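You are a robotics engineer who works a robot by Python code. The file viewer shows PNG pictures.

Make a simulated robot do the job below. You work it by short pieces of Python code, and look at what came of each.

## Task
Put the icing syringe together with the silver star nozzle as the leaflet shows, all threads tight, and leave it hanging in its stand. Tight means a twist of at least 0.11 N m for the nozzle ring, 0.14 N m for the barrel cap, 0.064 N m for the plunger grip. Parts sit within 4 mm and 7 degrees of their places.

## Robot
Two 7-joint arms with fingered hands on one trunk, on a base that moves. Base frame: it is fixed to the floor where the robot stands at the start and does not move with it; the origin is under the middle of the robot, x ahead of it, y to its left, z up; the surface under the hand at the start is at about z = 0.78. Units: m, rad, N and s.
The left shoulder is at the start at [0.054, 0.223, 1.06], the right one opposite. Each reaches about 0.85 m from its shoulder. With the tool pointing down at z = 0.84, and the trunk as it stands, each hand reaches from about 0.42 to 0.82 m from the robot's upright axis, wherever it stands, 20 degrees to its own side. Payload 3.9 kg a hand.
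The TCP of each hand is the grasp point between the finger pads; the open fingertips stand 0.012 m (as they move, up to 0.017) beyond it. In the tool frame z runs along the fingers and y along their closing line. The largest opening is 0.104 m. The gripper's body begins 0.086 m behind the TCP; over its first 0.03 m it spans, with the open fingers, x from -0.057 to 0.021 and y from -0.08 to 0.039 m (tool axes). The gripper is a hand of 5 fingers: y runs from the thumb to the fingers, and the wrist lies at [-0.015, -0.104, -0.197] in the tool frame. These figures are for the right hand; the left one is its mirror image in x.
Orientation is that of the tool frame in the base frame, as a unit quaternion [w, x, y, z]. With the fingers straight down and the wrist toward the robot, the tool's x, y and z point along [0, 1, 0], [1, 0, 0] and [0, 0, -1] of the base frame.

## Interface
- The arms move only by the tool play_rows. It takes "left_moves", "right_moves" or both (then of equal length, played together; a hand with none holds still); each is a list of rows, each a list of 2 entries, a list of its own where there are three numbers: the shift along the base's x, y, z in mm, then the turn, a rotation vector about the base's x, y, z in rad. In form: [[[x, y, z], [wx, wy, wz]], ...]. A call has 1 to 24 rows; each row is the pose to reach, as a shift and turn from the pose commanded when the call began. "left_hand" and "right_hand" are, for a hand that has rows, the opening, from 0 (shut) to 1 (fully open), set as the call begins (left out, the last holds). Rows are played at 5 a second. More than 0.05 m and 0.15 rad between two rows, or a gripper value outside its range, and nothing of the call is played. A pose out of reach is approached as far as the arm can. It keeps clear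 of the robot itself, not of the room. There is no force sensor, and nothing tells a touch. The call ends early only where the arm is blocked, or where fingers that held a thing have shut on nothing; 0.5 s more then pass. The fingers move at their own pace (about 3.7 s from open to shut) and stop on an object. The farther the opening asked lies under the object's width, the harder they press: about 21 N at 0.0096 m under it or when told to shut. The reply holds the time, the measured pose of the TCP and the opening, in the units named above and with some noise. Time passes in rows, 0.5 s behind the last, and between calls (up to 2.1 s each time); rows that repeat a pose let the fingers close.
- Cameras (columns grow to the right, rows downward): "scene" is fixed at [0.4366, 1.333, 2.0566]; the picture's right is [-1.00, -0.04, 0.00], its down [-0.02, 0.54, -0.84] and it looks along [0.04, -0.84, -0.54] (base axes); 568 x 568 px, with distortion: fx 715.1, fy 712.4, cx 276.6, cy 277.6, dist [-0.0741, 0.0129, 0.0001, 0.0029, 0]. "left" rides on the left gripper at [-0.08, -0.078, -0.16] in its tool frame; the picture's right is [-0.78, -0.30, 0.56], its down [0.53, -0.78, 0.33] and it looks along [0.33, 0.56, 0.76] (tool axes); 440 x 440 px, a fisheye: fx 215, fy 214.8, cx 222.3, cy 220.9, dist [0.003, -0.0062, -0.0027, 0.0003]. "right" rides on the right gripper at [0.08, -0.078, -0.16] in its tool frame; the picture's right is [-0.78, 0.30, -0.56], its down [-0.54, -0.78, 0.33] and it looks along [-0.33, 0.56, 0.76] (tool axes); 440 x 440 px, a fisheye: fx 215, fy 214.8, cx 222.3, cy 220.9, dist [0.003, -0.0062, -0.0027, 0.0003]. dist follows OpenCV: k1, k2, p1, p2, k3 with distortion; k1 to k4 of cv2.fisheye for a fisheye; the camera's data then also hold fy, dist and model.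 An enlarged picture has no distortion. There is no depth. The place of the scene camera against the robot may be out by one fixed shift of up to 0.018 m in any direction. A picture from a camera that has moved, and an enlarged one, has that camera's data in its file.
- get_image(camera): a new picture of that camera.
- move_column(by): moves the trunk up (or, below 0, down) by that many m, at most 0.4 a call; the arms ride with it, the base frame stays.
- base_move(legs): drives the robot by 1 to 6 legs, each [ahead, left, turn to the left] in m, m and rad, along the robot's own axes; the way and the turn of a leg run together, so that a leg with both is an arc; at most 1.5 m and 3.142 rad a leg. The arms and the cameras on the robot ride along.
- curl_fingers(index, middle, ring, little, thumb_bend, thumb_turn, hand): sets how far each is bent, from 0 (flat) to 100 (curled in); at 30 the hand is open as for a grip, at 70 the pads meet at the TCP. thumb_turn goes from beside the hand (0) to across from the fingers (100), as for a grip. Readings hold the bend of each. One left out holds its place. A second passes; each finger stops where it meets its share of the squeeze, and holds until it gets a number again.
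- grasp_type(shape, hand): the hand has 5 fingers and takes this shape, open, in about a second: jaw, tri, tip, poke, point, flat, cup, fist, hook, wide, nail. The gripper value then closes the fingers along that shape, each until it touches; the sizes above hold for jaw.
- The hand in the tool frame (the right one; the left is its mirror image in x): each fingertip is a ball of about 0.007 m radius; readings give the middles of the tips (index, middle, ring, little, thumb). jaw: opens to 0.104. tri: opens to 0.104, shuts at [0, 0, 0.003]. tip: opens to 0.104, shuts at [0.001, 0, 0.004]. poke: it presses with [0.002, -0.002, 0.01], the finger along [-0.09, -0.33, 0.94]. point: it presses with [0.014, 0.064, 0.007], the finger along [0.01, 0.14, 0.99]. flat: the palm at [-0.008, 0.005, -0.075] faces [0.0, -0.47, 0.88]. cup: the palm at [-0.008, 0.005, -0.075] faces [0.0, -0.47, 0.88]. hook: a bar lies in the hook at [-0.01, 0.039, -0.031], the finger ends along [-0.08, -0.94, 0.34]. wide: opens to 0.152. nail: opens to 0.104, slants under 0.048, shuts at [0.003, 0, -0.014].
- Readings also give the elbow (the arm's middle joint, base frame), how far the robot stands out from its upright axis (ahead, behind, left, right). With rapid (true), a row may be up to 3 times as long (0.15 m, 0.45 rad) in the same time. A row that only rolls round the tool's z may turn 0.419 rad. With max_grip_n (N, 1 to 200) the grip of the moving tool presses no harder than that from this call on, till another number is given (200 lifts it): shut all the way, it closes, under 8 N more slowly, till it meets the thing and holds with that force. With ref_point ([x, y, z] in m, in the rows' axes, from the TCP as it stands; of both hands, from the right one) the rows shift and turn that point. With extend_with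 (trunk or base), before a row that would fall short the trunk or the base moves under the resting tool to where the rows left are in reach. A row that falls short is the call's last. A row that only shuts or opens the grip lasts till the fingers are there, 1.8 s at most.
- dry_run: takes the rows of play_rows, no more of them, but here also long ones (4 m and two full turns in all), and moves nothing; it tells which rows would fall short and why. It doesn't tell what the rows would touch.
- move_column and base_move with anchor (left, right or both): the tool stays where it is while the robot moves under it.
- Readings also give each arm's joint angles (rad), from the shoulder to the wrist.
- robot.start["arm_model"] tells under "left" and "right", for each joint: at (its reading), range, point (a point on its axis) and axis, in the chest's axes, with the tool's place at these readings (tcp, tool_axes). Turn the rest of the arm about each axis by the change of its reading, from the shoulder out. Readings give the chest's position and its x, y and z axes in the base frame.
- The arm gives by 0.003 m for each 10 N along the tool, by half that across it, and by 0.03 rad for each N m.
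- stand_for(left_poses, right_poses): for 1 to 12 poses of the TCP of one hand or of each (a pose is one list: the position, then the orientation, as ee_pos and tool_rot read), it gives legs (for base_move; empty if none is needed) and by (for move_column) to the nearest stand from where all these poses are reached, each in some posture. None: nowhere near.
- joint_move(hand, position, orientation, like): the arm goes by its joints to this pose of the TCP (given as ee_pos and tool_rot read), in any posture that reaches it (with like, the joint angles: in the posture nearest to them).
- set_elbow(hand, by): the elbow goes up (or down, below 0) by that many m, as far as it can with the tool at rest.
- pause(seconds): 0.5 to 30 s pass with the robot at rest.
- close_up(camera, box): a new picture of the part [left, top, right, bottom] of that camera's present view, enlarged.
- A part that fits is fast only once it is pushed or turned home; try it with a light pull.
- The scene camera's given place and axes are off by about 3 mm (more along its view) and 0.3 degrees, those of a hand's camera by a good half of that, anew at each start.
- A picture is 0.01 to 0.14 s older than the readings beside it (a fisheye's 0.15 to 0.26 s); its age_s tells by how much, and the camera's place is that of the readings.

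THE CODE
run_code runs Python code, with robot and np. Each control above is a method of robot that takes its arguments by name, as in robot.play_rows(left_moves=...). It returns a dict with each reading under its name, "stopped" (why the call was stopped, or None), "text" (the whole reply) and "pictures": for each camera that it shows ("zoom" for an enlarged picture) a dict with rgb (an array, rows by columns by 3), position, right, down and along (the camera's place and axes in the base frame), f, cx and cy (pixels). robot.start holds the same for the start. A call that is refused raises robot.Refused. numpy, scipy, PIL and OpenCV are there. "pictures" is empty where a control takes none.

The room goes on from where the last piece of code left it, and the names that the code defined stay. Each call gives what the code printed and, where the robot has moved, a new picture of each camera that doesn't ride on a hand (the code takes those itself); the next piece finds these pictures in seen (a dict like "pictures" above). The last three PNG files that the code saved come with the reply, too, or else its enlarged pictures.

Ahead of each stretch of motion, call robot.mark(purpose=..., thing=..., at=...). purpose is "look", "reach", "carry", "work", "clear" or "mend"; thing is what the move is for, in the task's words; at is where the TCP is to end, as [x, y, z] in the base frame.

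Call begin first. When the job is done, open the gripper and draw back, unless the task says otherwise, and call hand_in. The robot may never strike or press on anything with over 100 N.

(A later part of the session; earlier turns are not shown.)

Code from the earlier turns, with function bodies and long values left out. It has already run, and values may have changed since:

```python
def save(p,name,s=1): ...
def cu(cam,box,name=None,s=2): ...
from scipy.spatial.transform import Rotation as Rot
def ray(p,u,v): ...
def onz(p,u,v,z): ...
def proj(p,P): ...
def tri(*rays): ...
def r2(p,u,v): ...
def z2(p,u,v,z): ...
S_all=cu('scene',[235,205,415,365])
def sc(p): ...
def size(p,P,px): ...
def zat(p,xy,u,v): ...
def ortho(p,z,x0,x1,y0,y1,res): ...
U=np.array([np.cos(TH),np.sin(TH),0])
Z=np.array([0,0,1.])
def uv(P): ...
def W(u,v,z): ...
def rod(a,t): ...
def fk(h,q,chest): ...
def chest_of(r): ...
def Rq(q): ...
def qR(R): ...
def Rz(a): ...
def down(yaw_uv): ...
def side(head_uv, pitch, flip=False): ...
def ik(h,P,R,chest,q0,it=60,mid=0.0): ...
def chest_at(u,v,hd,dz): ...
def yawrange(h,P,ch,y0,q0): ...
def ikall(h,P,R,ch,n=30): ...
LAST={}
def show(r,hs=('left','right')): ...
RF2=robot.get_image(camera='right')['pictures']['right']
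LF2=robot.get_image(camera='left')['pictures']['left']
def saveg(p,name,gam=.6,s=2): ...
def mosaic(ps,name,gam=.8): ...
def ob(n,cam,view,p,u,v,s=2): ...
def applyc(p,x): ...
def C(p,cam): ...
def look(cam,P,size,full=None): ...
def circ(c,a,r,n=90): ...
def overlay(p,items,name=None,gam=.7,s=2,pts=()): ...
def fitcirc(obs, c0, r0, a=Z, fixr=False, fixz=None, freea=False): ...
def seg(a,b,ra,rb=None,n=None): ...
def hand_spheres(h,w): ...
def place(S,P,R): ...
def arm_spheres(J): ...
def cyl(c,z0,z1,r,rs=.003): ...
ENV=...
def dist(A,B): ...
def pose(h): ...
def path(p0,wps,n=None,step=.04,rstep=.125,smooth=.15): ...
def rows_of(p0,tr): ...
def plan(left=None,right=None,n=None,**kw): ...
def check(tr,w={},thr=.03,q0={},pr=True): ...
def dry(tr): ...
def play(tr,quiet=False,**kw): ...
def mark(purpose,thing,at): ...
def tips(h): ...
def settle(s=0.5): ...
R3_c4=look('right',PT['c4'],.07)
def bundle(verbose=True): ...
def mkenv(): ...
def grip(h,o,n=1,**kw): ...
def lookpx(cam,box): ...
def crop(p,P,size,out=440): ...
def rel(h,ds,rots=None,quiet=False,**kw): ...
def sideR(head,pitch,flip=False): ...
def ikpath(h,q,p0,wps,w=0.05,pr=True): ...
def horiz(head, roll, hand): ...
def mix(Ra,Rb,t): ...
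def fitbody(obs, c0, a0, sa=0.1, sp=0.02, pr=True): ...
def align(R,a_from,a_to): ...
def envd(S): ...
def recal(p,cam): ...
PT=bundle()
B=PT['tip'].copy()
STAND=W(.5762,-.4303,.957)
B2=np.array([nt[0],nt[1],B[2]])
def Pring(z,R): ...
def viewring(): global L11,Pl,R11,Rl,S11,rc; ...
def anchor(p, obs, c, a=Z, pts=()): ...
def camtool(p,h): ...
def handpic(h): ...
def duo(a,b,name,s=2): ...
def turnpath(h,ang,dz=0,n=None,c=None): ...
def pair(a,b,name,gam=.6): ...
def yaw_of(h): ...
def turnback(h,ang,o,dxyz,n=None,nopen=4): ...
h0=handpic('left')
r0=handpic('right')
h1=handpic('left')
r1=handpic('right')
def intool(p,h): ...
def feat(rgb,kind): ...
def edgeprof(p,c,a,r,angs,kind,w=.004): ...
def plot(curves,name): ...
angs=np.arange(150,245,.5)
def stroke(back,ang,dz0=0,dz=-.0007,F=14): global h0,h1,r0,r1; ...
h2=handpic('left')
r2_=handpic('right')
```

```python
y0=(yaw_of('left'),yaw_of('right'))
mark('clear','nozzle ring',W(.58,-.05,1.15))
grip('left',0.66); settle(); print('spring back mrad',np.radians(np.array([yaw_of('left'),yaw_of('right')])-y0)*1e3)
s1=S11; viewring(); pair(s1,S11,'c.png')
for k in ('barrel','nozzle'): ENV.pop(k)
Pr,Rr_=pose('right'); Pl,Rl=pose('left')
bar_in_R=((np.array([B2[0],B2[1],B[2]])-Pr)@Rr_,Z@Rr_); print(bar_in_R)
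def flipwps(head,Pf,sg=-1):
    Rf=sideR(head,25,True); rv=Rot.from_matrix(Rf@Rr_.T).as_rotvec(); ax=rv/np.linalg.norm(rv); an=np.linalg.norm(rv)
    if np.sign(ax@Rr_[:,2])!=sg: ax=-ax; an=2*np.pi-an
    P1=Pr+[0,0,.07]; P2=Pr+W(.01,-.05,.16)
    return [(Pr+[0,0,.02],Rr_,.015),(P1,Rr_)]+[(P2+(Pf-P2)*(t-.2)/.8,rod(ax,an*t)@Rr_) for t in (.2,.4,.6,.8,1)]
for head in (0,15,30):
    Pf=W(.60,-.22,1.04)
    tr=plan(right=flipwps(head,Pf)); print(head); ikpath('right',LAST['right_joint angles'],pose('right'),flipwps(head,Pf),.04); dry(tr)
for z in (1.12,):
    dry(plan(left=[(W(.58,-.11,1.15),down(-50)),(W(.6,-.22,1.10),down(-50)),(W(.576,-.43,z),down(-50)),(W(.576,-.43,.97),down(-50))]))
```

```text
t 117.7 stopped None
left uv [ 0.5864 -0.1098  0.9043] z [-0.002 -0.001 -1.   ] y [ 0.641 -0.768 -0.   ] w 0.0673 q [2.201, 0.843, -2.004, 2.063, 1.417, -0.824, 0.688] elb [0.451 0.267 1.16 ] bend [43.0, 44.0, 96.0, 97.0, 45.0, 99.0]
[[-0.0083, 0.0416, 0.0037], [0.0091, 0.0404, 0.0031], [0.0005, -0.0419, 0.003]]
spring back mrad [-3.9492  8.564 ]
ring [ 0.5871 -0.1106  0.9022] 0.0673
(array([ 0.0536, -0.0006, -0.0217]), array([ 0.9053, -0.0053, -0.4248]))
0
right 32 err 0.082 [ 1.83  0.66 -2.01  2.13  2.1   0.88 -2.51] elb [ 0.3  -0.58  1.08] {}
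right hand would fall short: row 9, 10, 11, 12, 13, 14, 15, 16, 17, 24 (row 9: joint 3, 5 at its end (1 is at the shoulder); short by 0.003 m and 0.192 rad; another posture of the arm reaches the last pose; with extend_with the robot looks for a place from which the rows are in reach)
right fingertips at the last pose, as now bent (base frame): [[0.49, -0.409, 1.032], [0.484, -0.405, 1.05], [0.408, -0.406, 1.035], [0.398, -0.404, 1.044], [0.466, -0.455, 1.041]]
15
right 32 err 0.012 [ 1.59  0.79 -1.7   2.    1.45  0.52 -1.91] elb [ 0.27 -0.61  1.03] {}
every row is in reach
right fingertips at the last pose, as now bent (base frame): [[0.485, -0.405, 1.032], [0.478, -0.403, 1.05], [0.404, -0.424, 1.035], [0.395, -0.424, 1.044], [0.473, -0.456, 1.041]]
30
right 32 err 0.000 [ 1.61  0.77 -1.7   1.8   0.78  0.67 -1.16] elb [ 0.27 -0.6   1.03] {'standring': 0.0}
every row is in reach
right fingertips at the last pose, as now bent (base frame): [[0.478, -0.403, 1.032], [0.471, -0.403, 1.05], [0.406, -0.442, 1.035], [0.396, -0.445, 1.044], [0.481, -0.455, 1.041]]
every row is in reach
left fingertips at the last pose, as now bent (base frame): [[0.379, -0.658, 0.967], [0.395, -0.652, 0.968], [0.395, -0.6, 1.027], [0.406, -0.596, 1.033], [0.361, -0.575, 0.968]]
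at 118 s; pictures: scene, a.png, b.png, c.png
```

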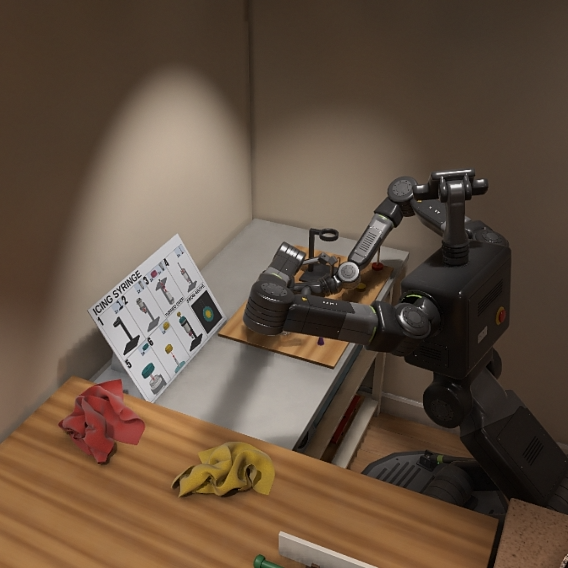

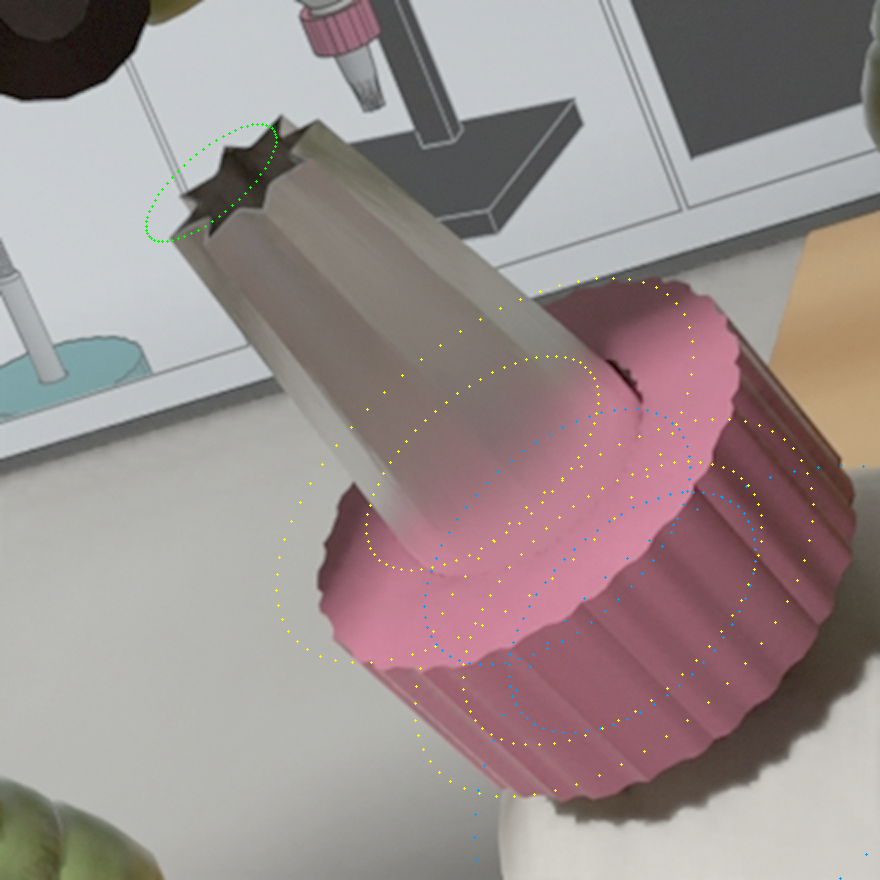

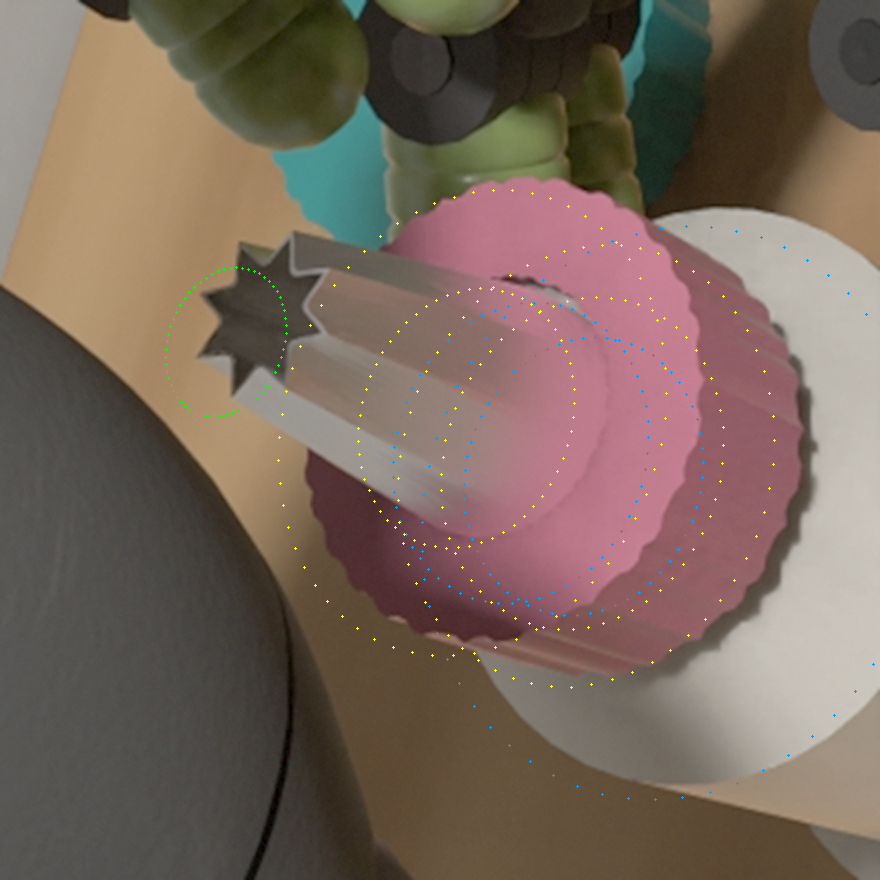

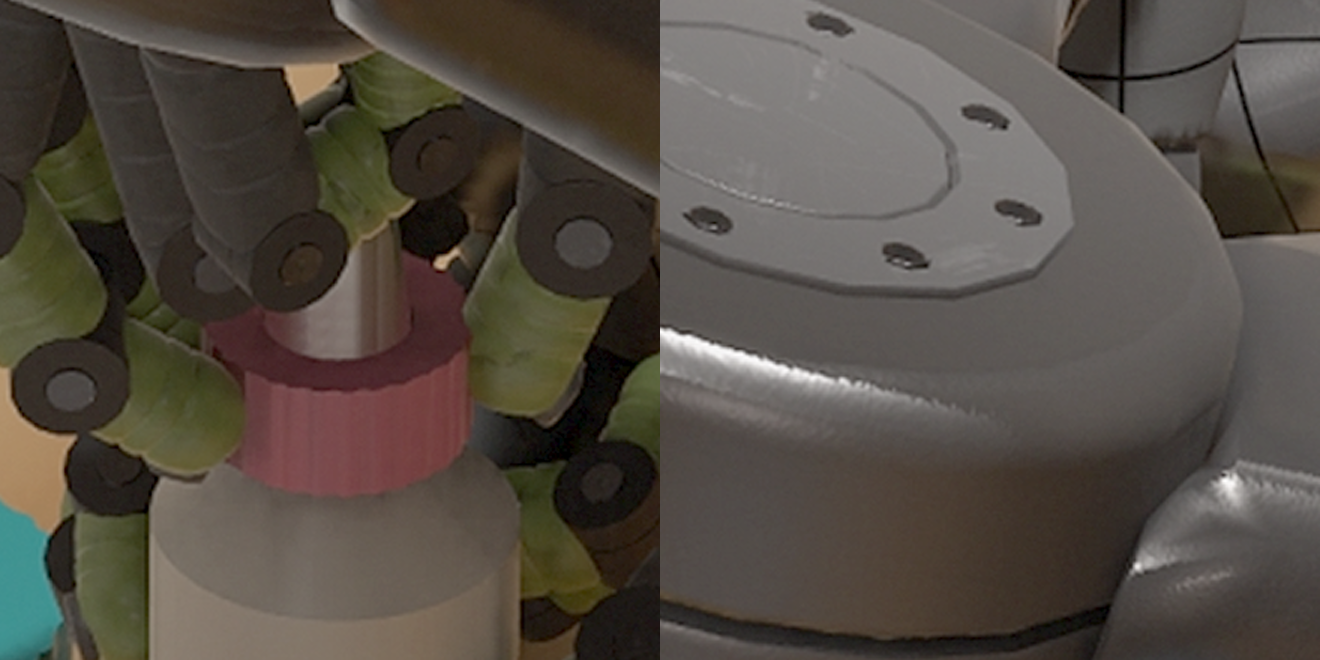

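```python
Pf=W(.60,-.20,1.04)
trR=path(pose('right'),flipwps(18,Pf)); trL=path(pose('left'),[(Pl+[0,0,.06],down(-50),.03),(W(.61,-.04,1.13),down(-50)),(W(.61,-.07,1.15),down(-50),.002),(W(.603,-.199,1.15),down(-50),.025)],n=len(trR)+3)
trR=[pose('right')]*3+trR
tr={'left':trL,'right':trR}; check(tr,{'right':.04}); dry(tr)
BS=np.vstack([cyl([0,0],-.115,-.028,.0225),cyl([0,0],-.101,-.095,.029),cyl([0,0],-.02,0,.0165),cyl([0,0],0,.029,.007)])
def barrel_spheres(c,a): R=align(np.eye(3),Z,a) if a[2]>-.9999 else np.diag([1,-1,-1.]); return place(BS,c,R)
print([ (round(dist(barrel_spheres(P+R@bar_in_R[0],R@bar_in_R[1]),place(hand_spheres('left',.067),*trL[i])),3)) for i,(P,R) in enumerate(trR)])
```

```text
rows 35 ikerr 0.0056 {('right', 'table'): (0.0282, 0), 'LR': (0.0226, 0)} {'left': [2.25, 0.45, -1.4, 1.44, 1.72, -1.43, 0.46], 'right': [1.64, 0.73, -1.77, 1.97, 1.42, 0.55, -1.85]}
every row is in reach
left fingertips at the last pose, as now bent (base frame): [[0.49, -0.454, 1.147], [0.506, -0.447, 1.148], [0.506, -0.396, 1.207], [0.517, -0.391, 1.213], [0.472, -0.371, 1.148]]
right fingertips at the last pose, as now bent (base frame): [[0.491, -0.386, 1.032], [0.484, -0.384, 1.05], [0.412, -0.41, 1.035], [0.402, -0.41, 1.044], [0.482, -0.437, 1.041]]
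[0.022, 0.027, 0.04, 0.05, 0.058, 0.062, 0.075, 0.092, 0.096, 0.091, 0.087, 0.085, 0.088, 0.093, 0.097, 0.101, 0.105, 0.109, 0.111, 0.113, 0.115, 0.116, 0.114, 0.11, 0.106, 0.102, 0.099, 0.094, 0.084, 0.068, 0.054, 0.046, 0.046, 0.045, 0.045]
at 118 s; pictures: scene
```

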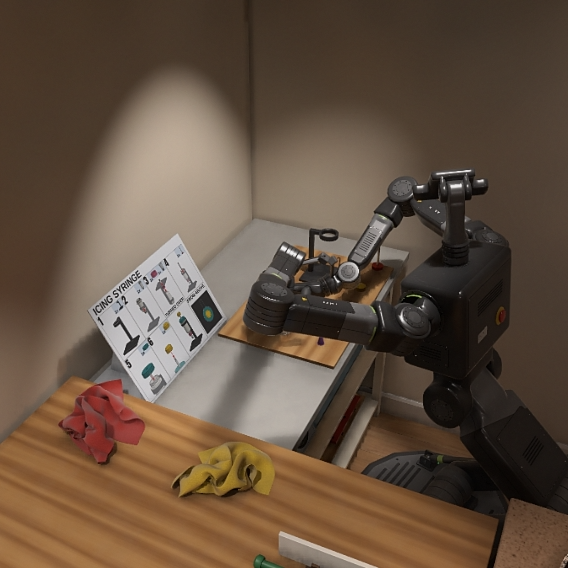

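```python
mark('carry','barrel',Pf)
play(tr); settle(); print(np.array(LAST['right_fingertips'])[[0,1,4]].tolist())
Pr,Rr_=pose('right'); bc,ba=Pr+Rr_@bar_in_R[0],Rr_@bar_in_R[1]
PROF_B2=[(-.096,.029),(-.100,.029),(-.115,.022),(-.115,.0195),(-.0283,.0225),(.028,.005),(-.001,.0165),(-.016,.0165)]
L12=look('left',bc-ba*.09,.13); overlay(L12,[(bc,ba,PROF_B2)],'a.png')
R12=look('right',bc-ba*.045,.17); overlay(R12,[(bc,ba,PROF_B2)],'b.png')
S12=look('scene',bc-ba*.045,.2); overlay(S12,[(bc,ba,PROF_B2)],'c.png')
```

```text
t 126.6 stopped None
left uv [ 0.6049 -0.1983  1.1505] z [-0.001  0.002 -1.   ] y [ 0.641 -0.768 -0.002] w 0.0673 q [2.475, 0.456, -1.758, 1.44, 1.986, -1.208, 0.386] elb [0.438 0.161 1.264] bend [43.0, 44.0, 95.0, 96.0, 44.0, 99.0]
right uv [ 0.5995 -0.2009  1.0395] z [0.865 0.284 0.414] y [-0.309  0.951 -0.007] w 0.0361 q [1.95, 0.628, -2.149, 1.97, 1.62, 0.813, -1.888] elb [ 0.303 -0.578  1.112] bend [57.0, 56.0, 100.0, 100.0, 55.0, 100.0]
 err mm [1.9 0.7 0.5] mrad [ 2.  1. -3.]
 err mm [-0.5 -0.9 -0.5] mrad [-9.  7.  0.]
[[0.0092, 0.0238, 0.0041], [-0.0093, 0.025, 0.0043], [0.0002, -0.0283, 0.0028]]
at 127 s; pictures: scene, a.png, b.png, c.png
```

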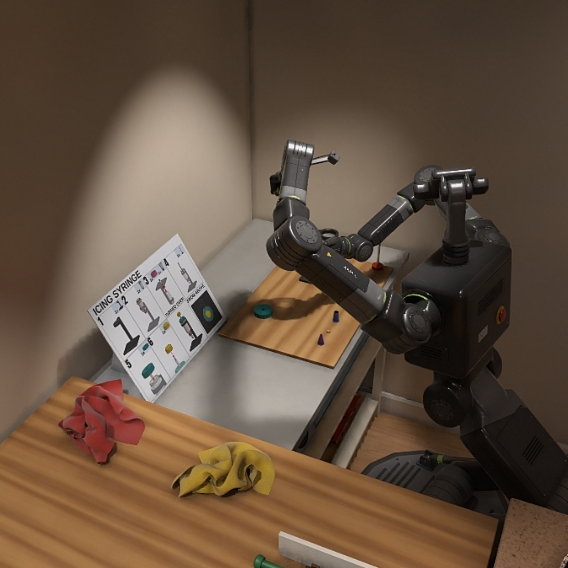

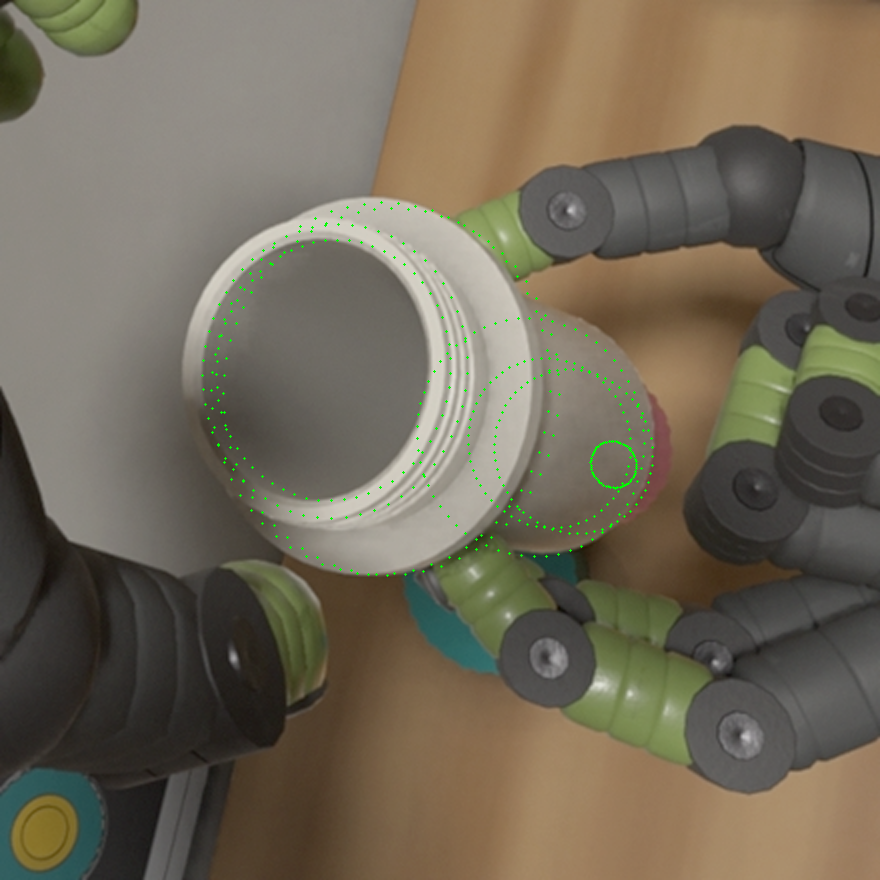

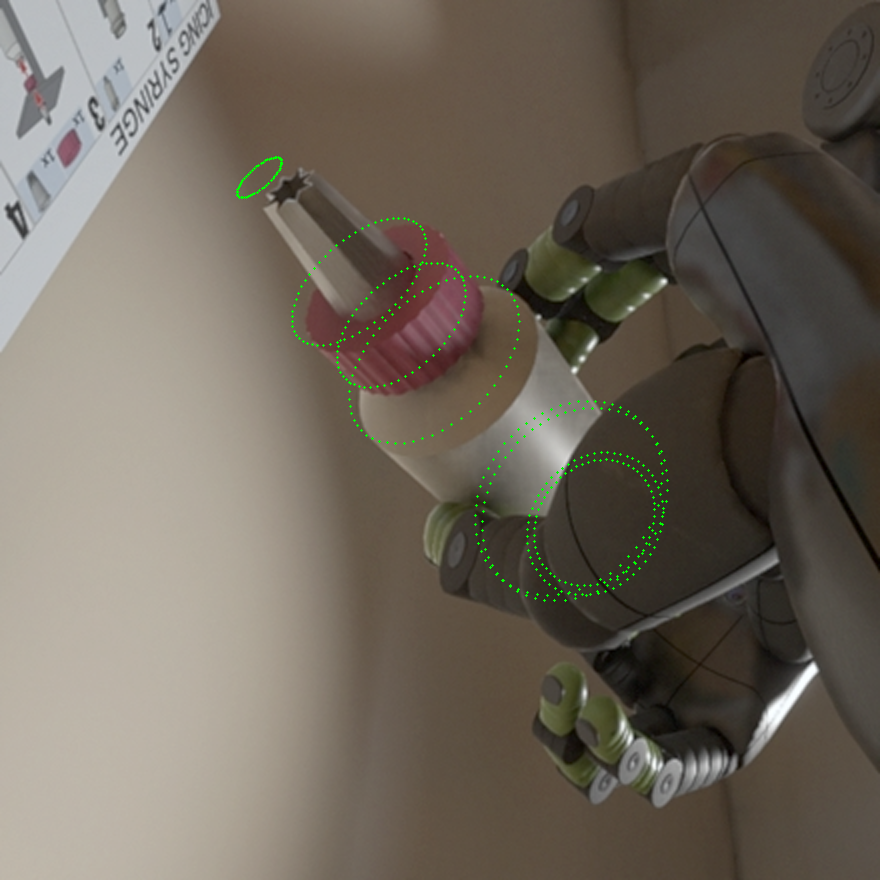

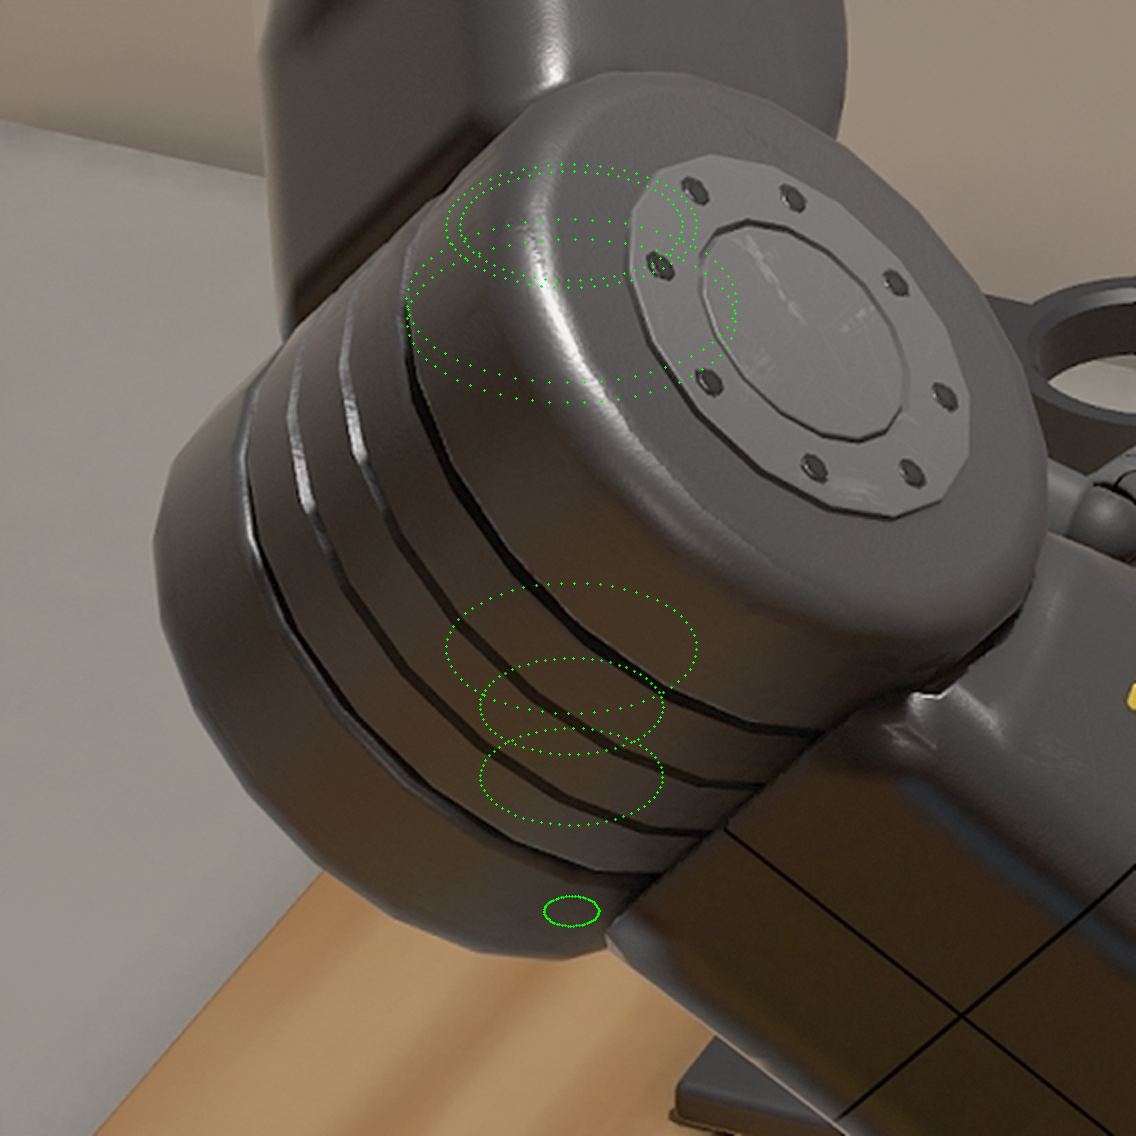

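```python
o=[(L12,-.100,.029,[(370,197),(440,215),(498,270),(532,370),(510,475),(450,548),(370,575),(290,553)]),(L12,-.115,.0222,[(182,380),(200,295),(260,233),(320,217),(200,455)]),(L12,-.0283,.0225,[(654,440),(622,352),(600,535)]),
   (R12,.028,.0052,[(264,207),(314,172),(296,201),(283,178)]),(R12,-.0283,.0225,[(358,405),(410,452),(480,422),(537,335),(500,287)])]
bc2,ba2=fitbody(o,bc,ba)
overlay(L12,[(bc2,ba2,PROF_B2)],'a.png')
mouth=bc2-ba2*.115; print(uv(mouth),np.degrees(np.arccos(-ba2[2])))
```

```text
c [ 0.5985 -0.2025  0.9849] a [-0.057 -0.032 -0.998] rms px 2.5 mean 1.3
[ 0.605  -0.1988  1.0997] 3.731216745710877
at 127 s; pictures: a.png
```

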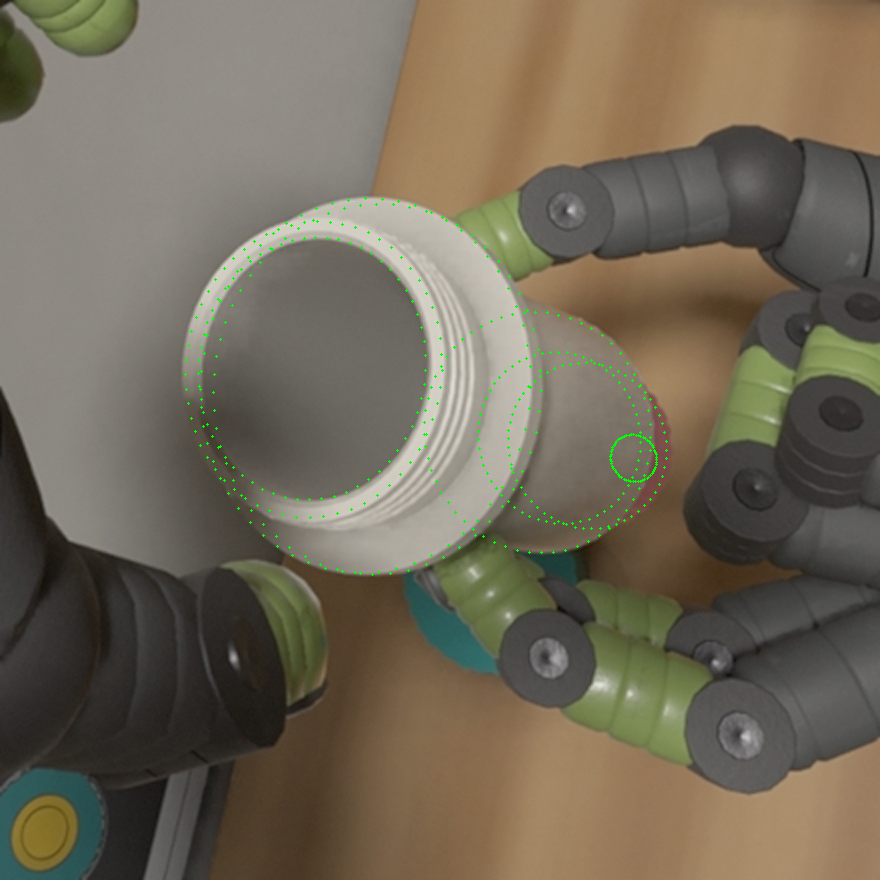

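```python
Pl,Rl=pose('left'); Rt=align(Rl,Rl[:,2],ba2); Pt=mouth+ba2*.0022+Rt[:,1]*.0005
tr=plan(left=[(Pt-ba2*.022,Rt,.015),(Pt,Rt,.01)]); check(tr,{'right':.04})
mark('reach','barrel',Pt)
play(tr); settle(); Pl,Rl=pose('left'); print((mouth-Pl)@Rl)
L13=look('left',mouth,.12); overlay(L13,[(bc2,ba2,PROF_B2)],'a.png',pts=tips('left'))
R13=look('right',mouth,.12); overlay(R13,[(bc2,ba2,PROF_B2)],'b.png',pts=tips('left'))
```

```text
rows 6 ikerr 0.0000 {} {'left': [2.22, 0.52, -1.54, 1.55, 1.77, -1.26, 0.49]}
t 128.8 stopped None
left uv [ 0.6035 -0.1998  1.0973] z [-0.056 -0.031 -0.998] y [ 0.639 -0.769 -0.012] w 0.0673 q [2.405, 0.511, -1.791, 1.56, 1.953, -1.101, 0.447] elb [0.453 0.176 1.242] bend [43.0, 44.0, 95.0, 96.0, 44.0, 99.0]
 err mm [-1.8 -0.5 -0.2] mrad [ 1. -1. -2.]
[ 0.0016  0.0001 -0.0025]
at 129 s; pictures: scene, a.png, b.png
```

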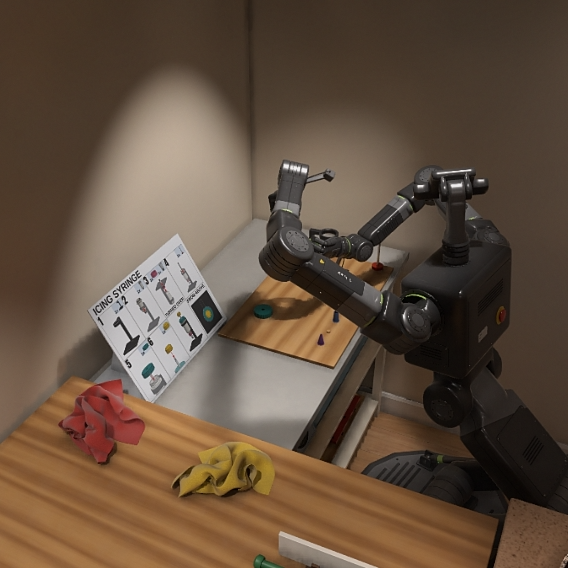

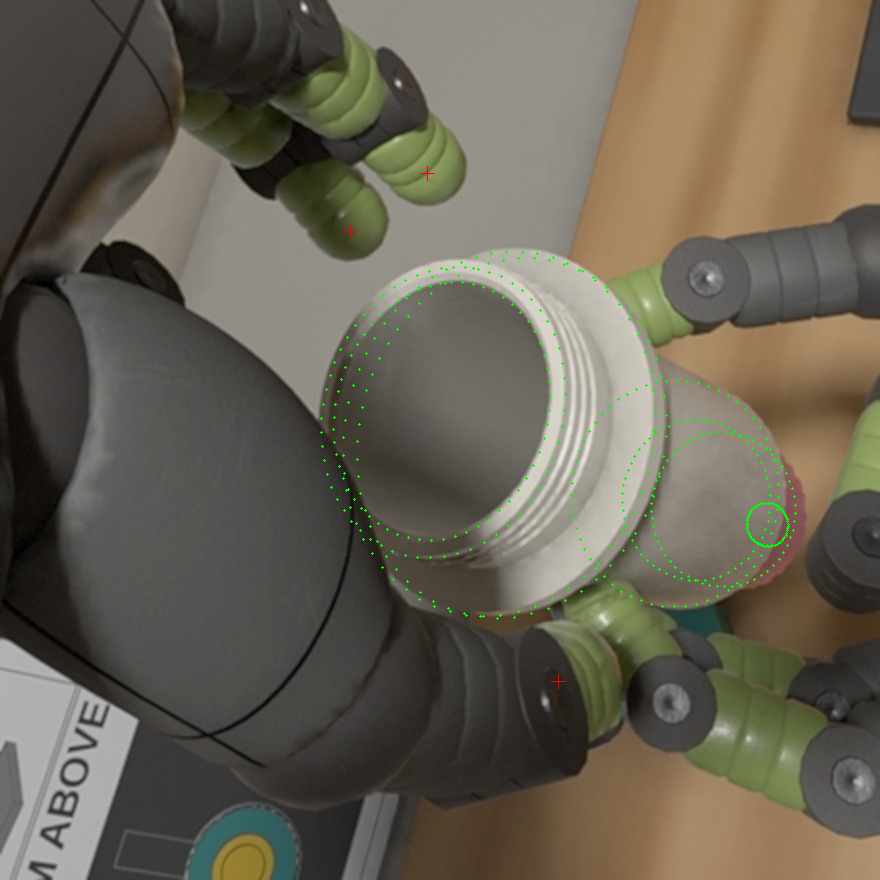

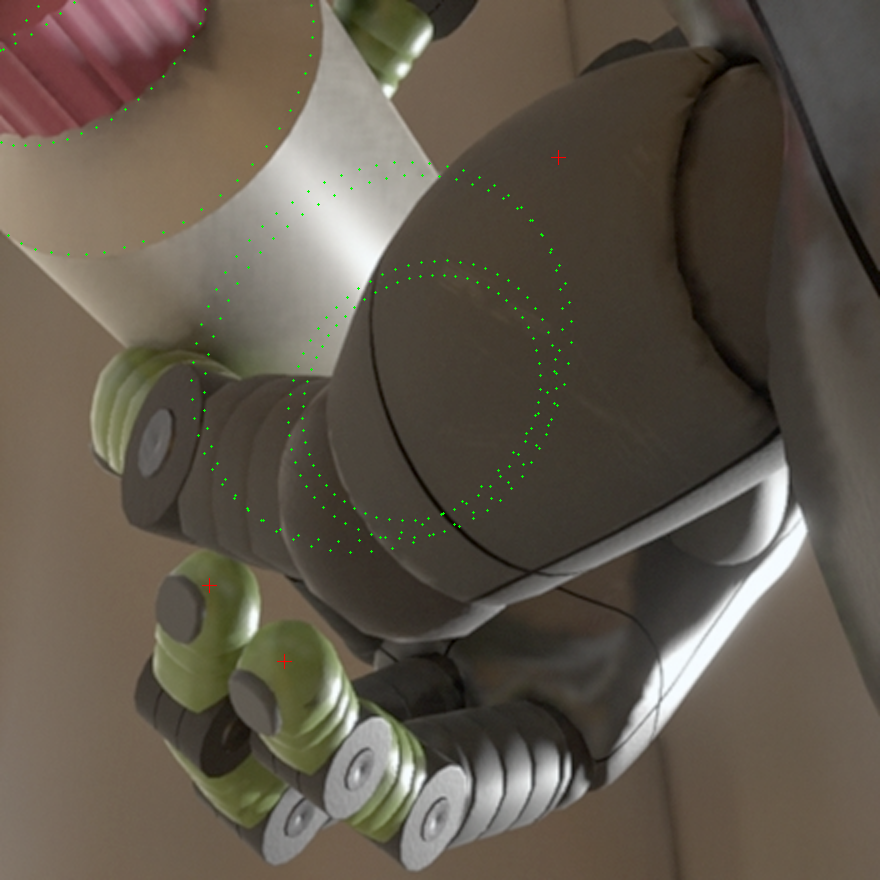

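```python
r=rel('left',[(.9,.7,0)]*8,left_hand=0,max_grip_n=12); print(np.array(LAST['left_fingertips'])[[0,1,4]].tolist())
assert 0.033<r['left_grip_width']<0.045
mark('clear','barrel',W(.5,-.25,1.04))
grip('right',0.72); settle(); print(np.array(LAST['left_fingertips'])[[0,1,4]].tolist(),LAST['left_grip_width'])
L13=look('left',bc2-ba2*.09,.13); overlay(L13,[(bc2,ba2,PROF_B2)],'a.png',pts=tips('left'))
R13=look('right',bc2-ba2*.04,.16); overlay(R13,[(bc2,ba2,PROF_B2)],'b.png',pts=tips('left'))
```

```text
t 131.4 stopped None
left uv [ 0.6052 -0.1996  1.0976] z [-0.056 -0.031 -0.998] y [ 0.64  -0.768 -0.012] w 0.0381 q [2.403, 0.513, -1.789, 1.555, 1.953, -1.103, 0.442] elb [0.45  0.178 1.246] bend [57.0, 56.0, 99.0, 100.0, 55.0, 100.0]
[[-0.0092, 0.0251, 0.004], [0.0089, 0.0259, 0.003], [0.0001, -0.0286, 0.0031]]
t 133.1 stopped None
right uv [ 0.5995 -0.2006  1.0397] z [0.864 0.285 0.415] y [-0.312  0.95  -0.003] w 0.0755 q [1.951, 0.628, -2.149, 1.972, 1.621, 0.813, -1.888] elb [ 0.301 -0.578  1.117] bend [41.0, 41.0, 95.0, 97.0, 41.0, 99.0]
[[0.009, 0.044, 0.0041], [-0.0088, 0.0445, 0.0031], [0.0, -0.046, 0.0028]]
[[-0.0092, 0.0251, 0.004], [0.0089, 0.0259, 0.003], [0.0001, -0.0286, 0.0031]] 0.0369
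at 134 s; pictures: scene, a.png, b.png
```

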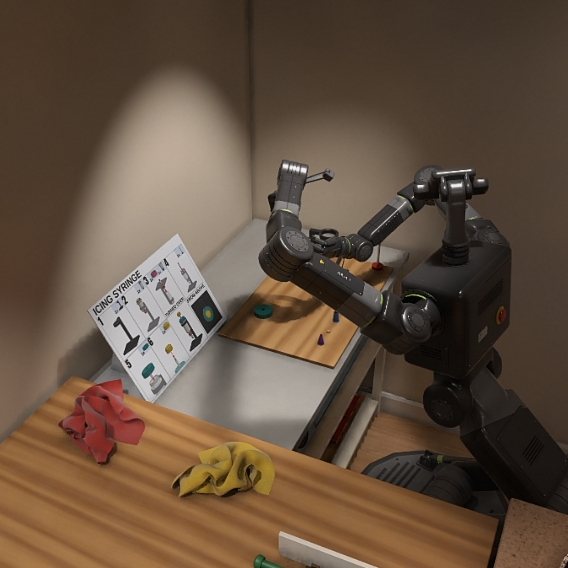

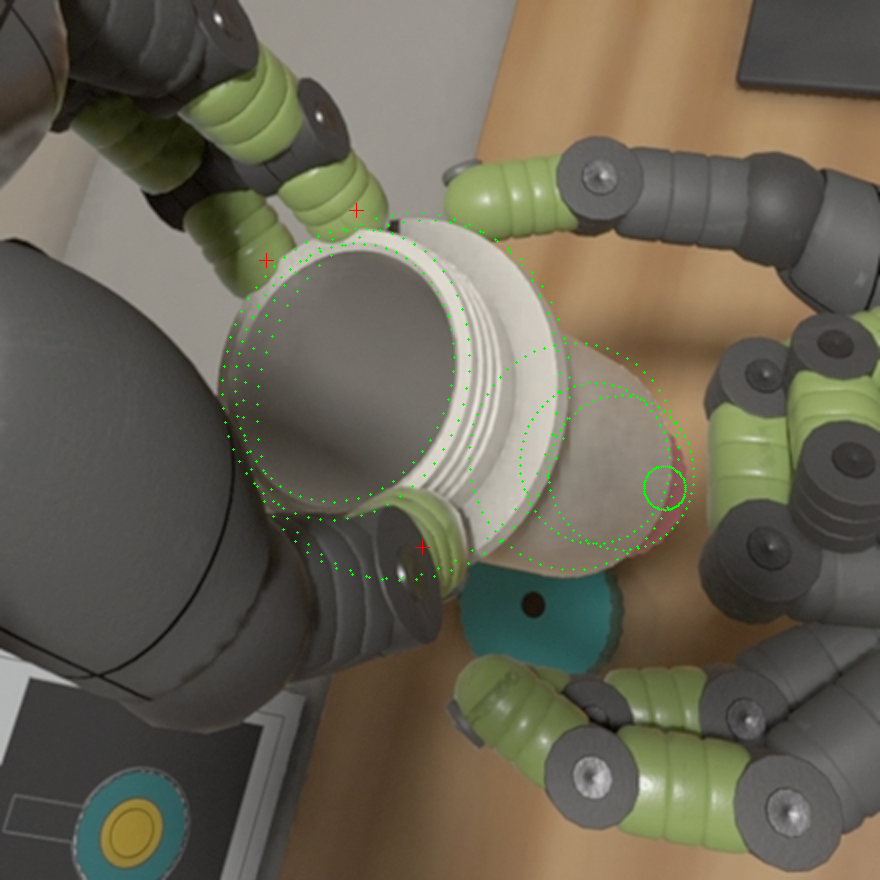

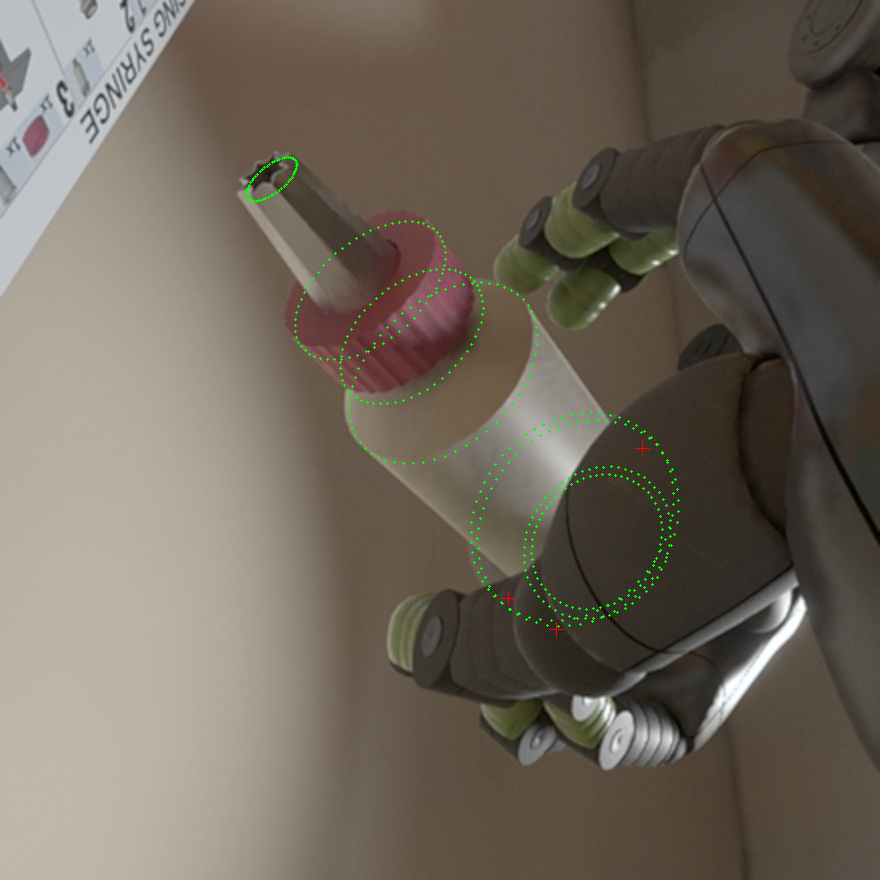

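```python
o=[(L13,-.100,.029,[(420,217),(490,243),(535,300),(558,390),(540,480),(490,545)]),(L13,-.115,.0222,[(218,380),(240,305),(300,247),(360,228)]),(L13,-.0283,.0225,[(672,470),(640,378),(570,577),(635,555)]),
   (R13,.028,.0052,[(237,192),(289,153),(271,186),(256,161)]),(R13,-.0283,.0225,[(344,412),(400,463),(480,432),(535,335),(495,281)])]
bc3,ba3=fitbody(o,bc2,ba2); Pl,Rl=pose('left'); bar_in_L=((bc3-Pl)@Rl,ba3@Rl); print(bar_in_L)
Pr,Rr_=pose('right'); ROD=PT['rod'].copy(); Rp_=down(35)
Rt=align(Rl,ba3,-Z)
def Pbar(zflange,R): return np.array([STAND[0],STAND[1],zflange-.096])-R@bar_in_L[0]
trR=path(pose('right'),[(Pr+W(-.055,-.02,0),Rr_,.025),(W(.48,-.33,1.04),mix(Rr_,Rp_,.35)),(W(.445,-.50,1.02),mix(Rr_,Rp_,.8)),(ROD+[0,0,.05],Rp_)])
trL=path(pose('left'),[(Pl+W(.01,.005,.017),Rt,.0018),(Pbar(1.098,Rt),Rt,.025)],n=len(trR))
tr={'left':trL,'right':trR}; check(tr,{'left':.04,'right':.07}); dry(tr)
print([ (round(dist(barrel_spheres(P+R@bar_in_L[0],R@bar_in_L[1]),np.vstack([place(hand_spheres('right',.075),*trR[i]),ENV['standring'],ENV['post']])),3)) for i,(P,R) in enumerate(trL)])
```

```text
c [ 0.5997 -0.2011  0.9846] a [-0.046 -0.027 -0.999] rms px 2.9 mean 2.0
(array([ 0.002 , -0.001 ,  0.1127]), array([0.0104, 0.0033, 0.9999]))
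rows 24 ikerr 0.5606 {} {'left': [2.2, -0.26, -1.43, 0.74, 1.61, -1.32, 0.44], 'right': [-0.15, 1.94, 0.36, 1.83, 2.27, -0.95, -0.61]}
right hand would fall short: row 9, 10, 11, 12, 13, 14, 15, 16, 17, 18, 19, 20, 21, 22, 23, 24 (row 9: joint 4 at its end (1 is at the shoulder); short by 0.007 m and 0.035 rad; another posture of the arm reaches the last pose; with extend_with the robot looks for a place from which the rows are in reach)
left fingertips at the last pose, as now bent (base frame): [[0.371, -0.643, 1.111], [0.389, -0.639, 1.112], [0.395, -0.604, 1.18], [0.407, -0.6, 1.185], [0.364, -0.59, 1.112]]
right fingertips at the last pose, as now bent (base frame): [[0.246, -0.658, 0.964], [0.251, -0.676, 0.964], [0.204, -0.703, 1.023], [0.206, -0.714, 1.03], [0.161, -0.688, 0.965]]
[0.016, 0.026, 0.037, 0.046, 0.054, 0.064, 0.076, 0.089, 0.104, 0.117, 0.133, 0.15, 0.16, 0.159, 0.152, 0.13, 0.109, 0.088, 0.067, 0.047, 0.03, 0.017, 0.016, 0.026]
at 134 s; pictures: scene
```

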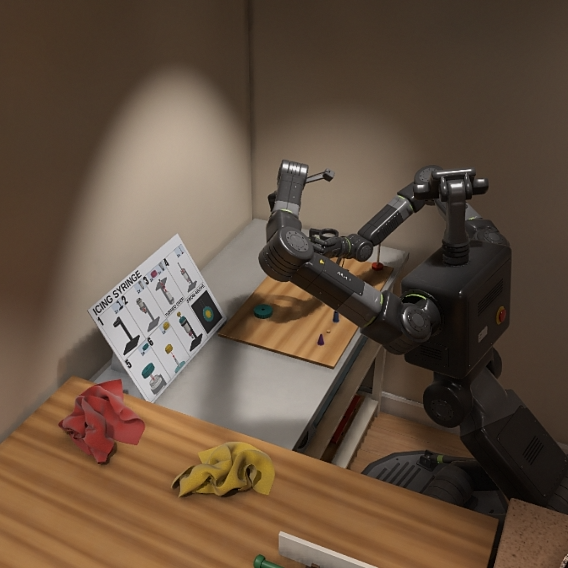

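```python
ch=chest_of(LAST); qc=np.array(LAST['right_joint angles'])
P1=Pr+W(-.045,-.015,0.0)
q1,e,J=ik('right',P1,Rr_,ch,qc,30); print(q1.round(2),e)
for yaw in (35,60,75):
    Rp_=down(yaw); P2=ROD+[0,0,.07]
    q2,e,J=ik('right',P2,Rp_,ch,[1.9,0.9,-1.7,1.8,1.9,-1.0,-0.7],80); print(yaw,q2.round(2),e,uv(J[3]).round(2))
    for s in np.linspace(0,1,9):
        p,R,J,_=fk('right',q1+(q2-q1)*s,ch); print('  ',uv(p).round(3),uv(R[:,2]).round(2),uv(J[5]).round(2),{k:round(v,3) for k,v in envd(np.vstack([place(hand_spheres('right',.07),p,R),arm_spheres(J)])).items() if v<.06})
```

```text
[ 1.73  0.84 -1.9   2.13  1.5   0.61 -1.94] 5.363000732453309e-16
35 [ 1.93  1.38 -1.41  1.81  1.95 -1.31 -0.39] 2.3162719517631987e-16 [ 0.08 -0.66  1.08]
   [ 0.555 -0.216  1.04 ] [0.86 0.28 0.41] [ 0.41 -0.37  0.97] {}
   [ 0.586 -0.249  1.017] [0.95 0.25 0.17] [ 0.42 -0.4   1.  ] {}
   [ 0.606 -0.293  0.997] [ 0.98  0.18 -0.08] [ 0.43 -0.43  1.02] {'standring': 0.059}
   [ 0.611 -0.343  0.981] [ 0.94  0.07 -0.33] [ 0.43 -0.46  1.05] {'standring': 0.024, 'post': 0.035}
   [ 0.602 -0.394  0.971] [ 0.83 -0.02 -0.56] [ 0.43 -0.49  1.08] {'standring': -0.002, 'post': 0.001, 'wall': 0.057}
   [ 0.579 -0.443  0.966] [ 0.66 -0.09 -0.75] [ 0.42 -0.53  1.1 ] {'standring': 0.001, 'post': 0.019, 'wall': 0.052}
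   [ 0.543 -0.487  0.967] [ 0.45 -0.11 -0.89] [ 0.41 -0.56  1.13] {'standring': 0.003, 'post': 0.035, 'wall': 0.048}
   [ 0.497 -0.523  0.975] [ 0.22 -0.08 -0.97] [ 0.39 -0.59  1.16] {'standring': 0.045, 'rod': 0.047, 'wall': 0.046}
   [ 0.444 -0.552  0.988] [ 0.  0. -1.] [ 0.37 -0.62  1.19] {'wall': 0.045}
60 [ 1.88  1.27 -1.37  1.62  2.14 -1.5  -0.86] 4.912041630262914e-16 [ 0.12 -0.66  1.08]
   [ 0.555 -0.216  1.04 ] [0.86 0.28 0.41] [ 0.41 -0.37  0.97] {}
   [ 0.595 -0.252  1.011] [0.95 0.24 0.18] [ 0.43 -0.4   0.99] {}
   [ 0.621 -0.299  0.986] [ 0.99  0.15 -0.08] [ 0.44 -0.43  1.02] {'standring': 0.046}
   [ 0.629 -0.352  0.967] [ 0.94  0.04 -0.33] [ 0.45 -0.47  1.05] {'standring': 0.014, 'post': 0.021}
   [ 0.619 -0.405  0.954] [ 0.83 -0.05 -0.55] [ 0.46 -0.5   1.07] {'standring': -0.005, 'post': -0.001}
   [ 0.593 -0.453  0.949] [ 0.66 -0.1  -0.74] [ 0.45 -0.54  1.1 ] {'standring': -0.009, 'post': 0.0, 'wall': 0.057}
   [ 0.553 -0.493  0.954] [ 0.45 -0.11 -0.89] [ 0.44 -0.58  1.13] {'standring': -0.009, 'post': 0.028, 'wall': 0.053}
   [ 0.502 -0.526  0.967] [ 0.22 -0.07 -0.97] [ 0.43 -0.61  1.16] {'standring': 0.04, 'rod': 0.052, 'wall': 0.05}
   [ 0.444 -0.552  0.988] [ 0.  0. -1.] [ 0.4  -0.65  1.19] {'wall': 0.047}
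75 [ 1.89  1.2  -1.41  1.5   2.22 -1.63 -1.11] 3.869065452006614e-16 [ 0.14 -0.66  1.09]
   [ 0.555 -0.216  1.04 ] [0.86 0.28 0.41] [ 0.41 -0.37  0.97] {}
   [ 0.6   -0.252  1.007] [0.95 0.24 0.17] [ 0.43 -0.4   0.99] {}
   [ 0.628 -0.301  0.978] [ 0.99  0.15 -0.08] [ 0.45 -0.43  1.02] {'standring': 0.038}
   [ 0.637 -0.356  0.955] [ 0.94  0.04 -0.33] [ 0.46 -0.47  1.04] {'standring': 0.008, 'post': 0.016}
   [ 0.627 -0.409  0.941] [ 0.83 -0.06 -0.56] [ 0.47 -0.5   1.07] {'standring': -0.006, 'post': -0.0, 'rod': 0.059}
   [ 0.598 -0.456  0.937] [ 0.65 -0.11 -0.75] [ 0.47 -0.54  1.1 ] {'standring': -0.005, 'post': 0.003}
   [ 0.556 -0.495  0.944] [ 0.44 -0.11 -0.89] [ 0.46 -0.58  1.13] {'standring': -0.007, 'post': 0.029, 'wall': 0.058}
   [ 0.504 -0.526  0.961] [ 0.22 -0.07 -0.97] [ 0.45 -0.62  1.16] {'standring': 0.038, 'rod': 0.057, 'wall': 0.054}
   [ 0.444 -0.552  0.988] [ 0.  0. -1.] [ 0.43 -0.66  1.19] {'wall': 0.048}
at 134 s; pictures: none, as the robot has not moved
```

```python
def hray(p,u,v): o,d=r2(p,u,v); d=d*[1,1,0]; return o*[1,1,0],d/np.linalg.norm(d)
print('room corner',uv(tri(hray(C(RF2,'right'),700,268),hray(C(LF2,'left'),545,85),hray(C(S_all,'scene'),107,80),(np.zeros(3)+W(.98,-.77,0),U))[0]),uv(tri(hray(C(RF2,'right'),700,268),hray(C(S_all,'scene'),107,80))[0]))
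Rp_=down(35); q2,e,J=ik('right',ROD+[0,0,.07],Rp_,ch,[1.9,0.9,-1.7,1.8,1.9,-1.0,-0.7],80)
wps=[(P1,Rr_,.025)]
for s in np.linspace(0,1,7)[1:]:
    p,R,J,_=fk('right',q1+(q2-q1)*s,ch); k=np.sin(np.pi*s)**.7 if s<1 else 0; wps.append((p+W(-.05*k,0,.07*k),Rot.from_matrix(R).as_matrix()))
wps[-1]=(ROD+[0,0,.07],Rp_); wps.append((ROD+[0,0,.03],Rp_,.025))
trR=path(pose('right'),wps)
trL=path(pose('left'),[(Pl+W(.01,.005,.022),Rt,.002),(Pbar(1.102,Rt),Rt,.025)],n=len(trR))
tr={'left':trL,'right':trR}; check(tr,{'left':.04,'right':.07},thr=.05); dry(tr)
print([ (round(dist(barrel_spheres(P+R@bar_in_L[0],R@bar_in_L[1]),np.vstack([place(hand_spheres('right',.075),*trR[i]),ENV['standring'],ENV['post']])),3)) for i,(P,R) in enumerate(trL)])
```

```text
room corner [ 1.0194 -0.7608  0.    ] [ 0.9981 -0.7364  0.    ]
rows 26 ikerr 0.0000 {('right', 'rod'): (0.0396, 25), ('right', 'wall'): (0.0451, 25), 'LR': (0.0369, 0)} {'left': [2.2, -0.26, -1.42, 0.72, 1.62, -1.33, 0.43], 'right': [1.94, 1.41, -1.54, 1.85, 1.93, -1.19, -0.43]}
every row is in reach
left fingertips at the last pose, as now bent (base frame): [[0.371, -0.643, 1.115], [0.389, -0.639, 1.116], [0.395, -0.604, 1.184], [0.407, -0.6, 1.189], [0.364, -0.59, 1.116]]
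right fingertips at the last pose, as now bent (base frame): [[0.246, -0.658, 0.944], [0.251, -0.676, 0.944], [0.204, -0.703, 1.003], [0.206, -0.714, 1.01], [0.161, -0.688, 0.945]]
[0.017, 0.025, 0.028, 0.025, 0.023, 0.026, 0.034, 0.046, 0.061, 0.079, 0.096, 0.115, 0.135, 0.152, 0.159, 0.157, 0.146, 0.126, 0.105, 0.084, 0.065, 0.047, 0.031, 0.021, 0.02, 0.029]
at 134 s; pictures: scene
```

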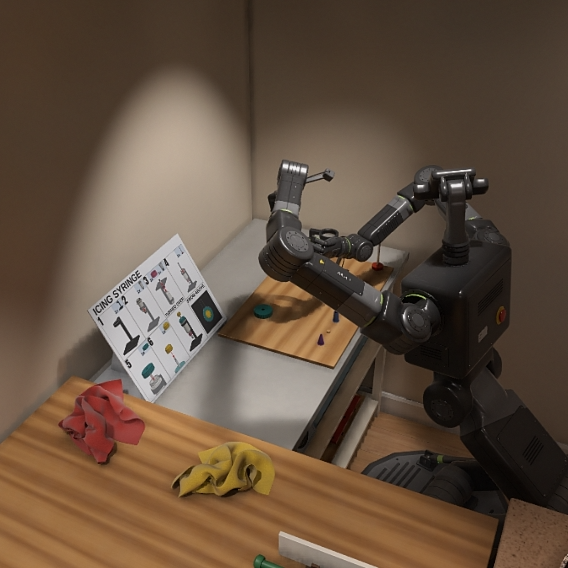

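```python
Sw=lookpx('scene',[372,380,432,440]); Sc=lookpx('scene',[225,170,285,230])
overlay(Sw,[],'a.png',gam=.6,s=1); overlay(recal(R3_c4,'right'),[],'b.png',gam=.6); overlay(Sc,[],'c.png',gam=.6,s=1)
```

```text
at 134 s; pictures: a.png, b.png, c.png
```

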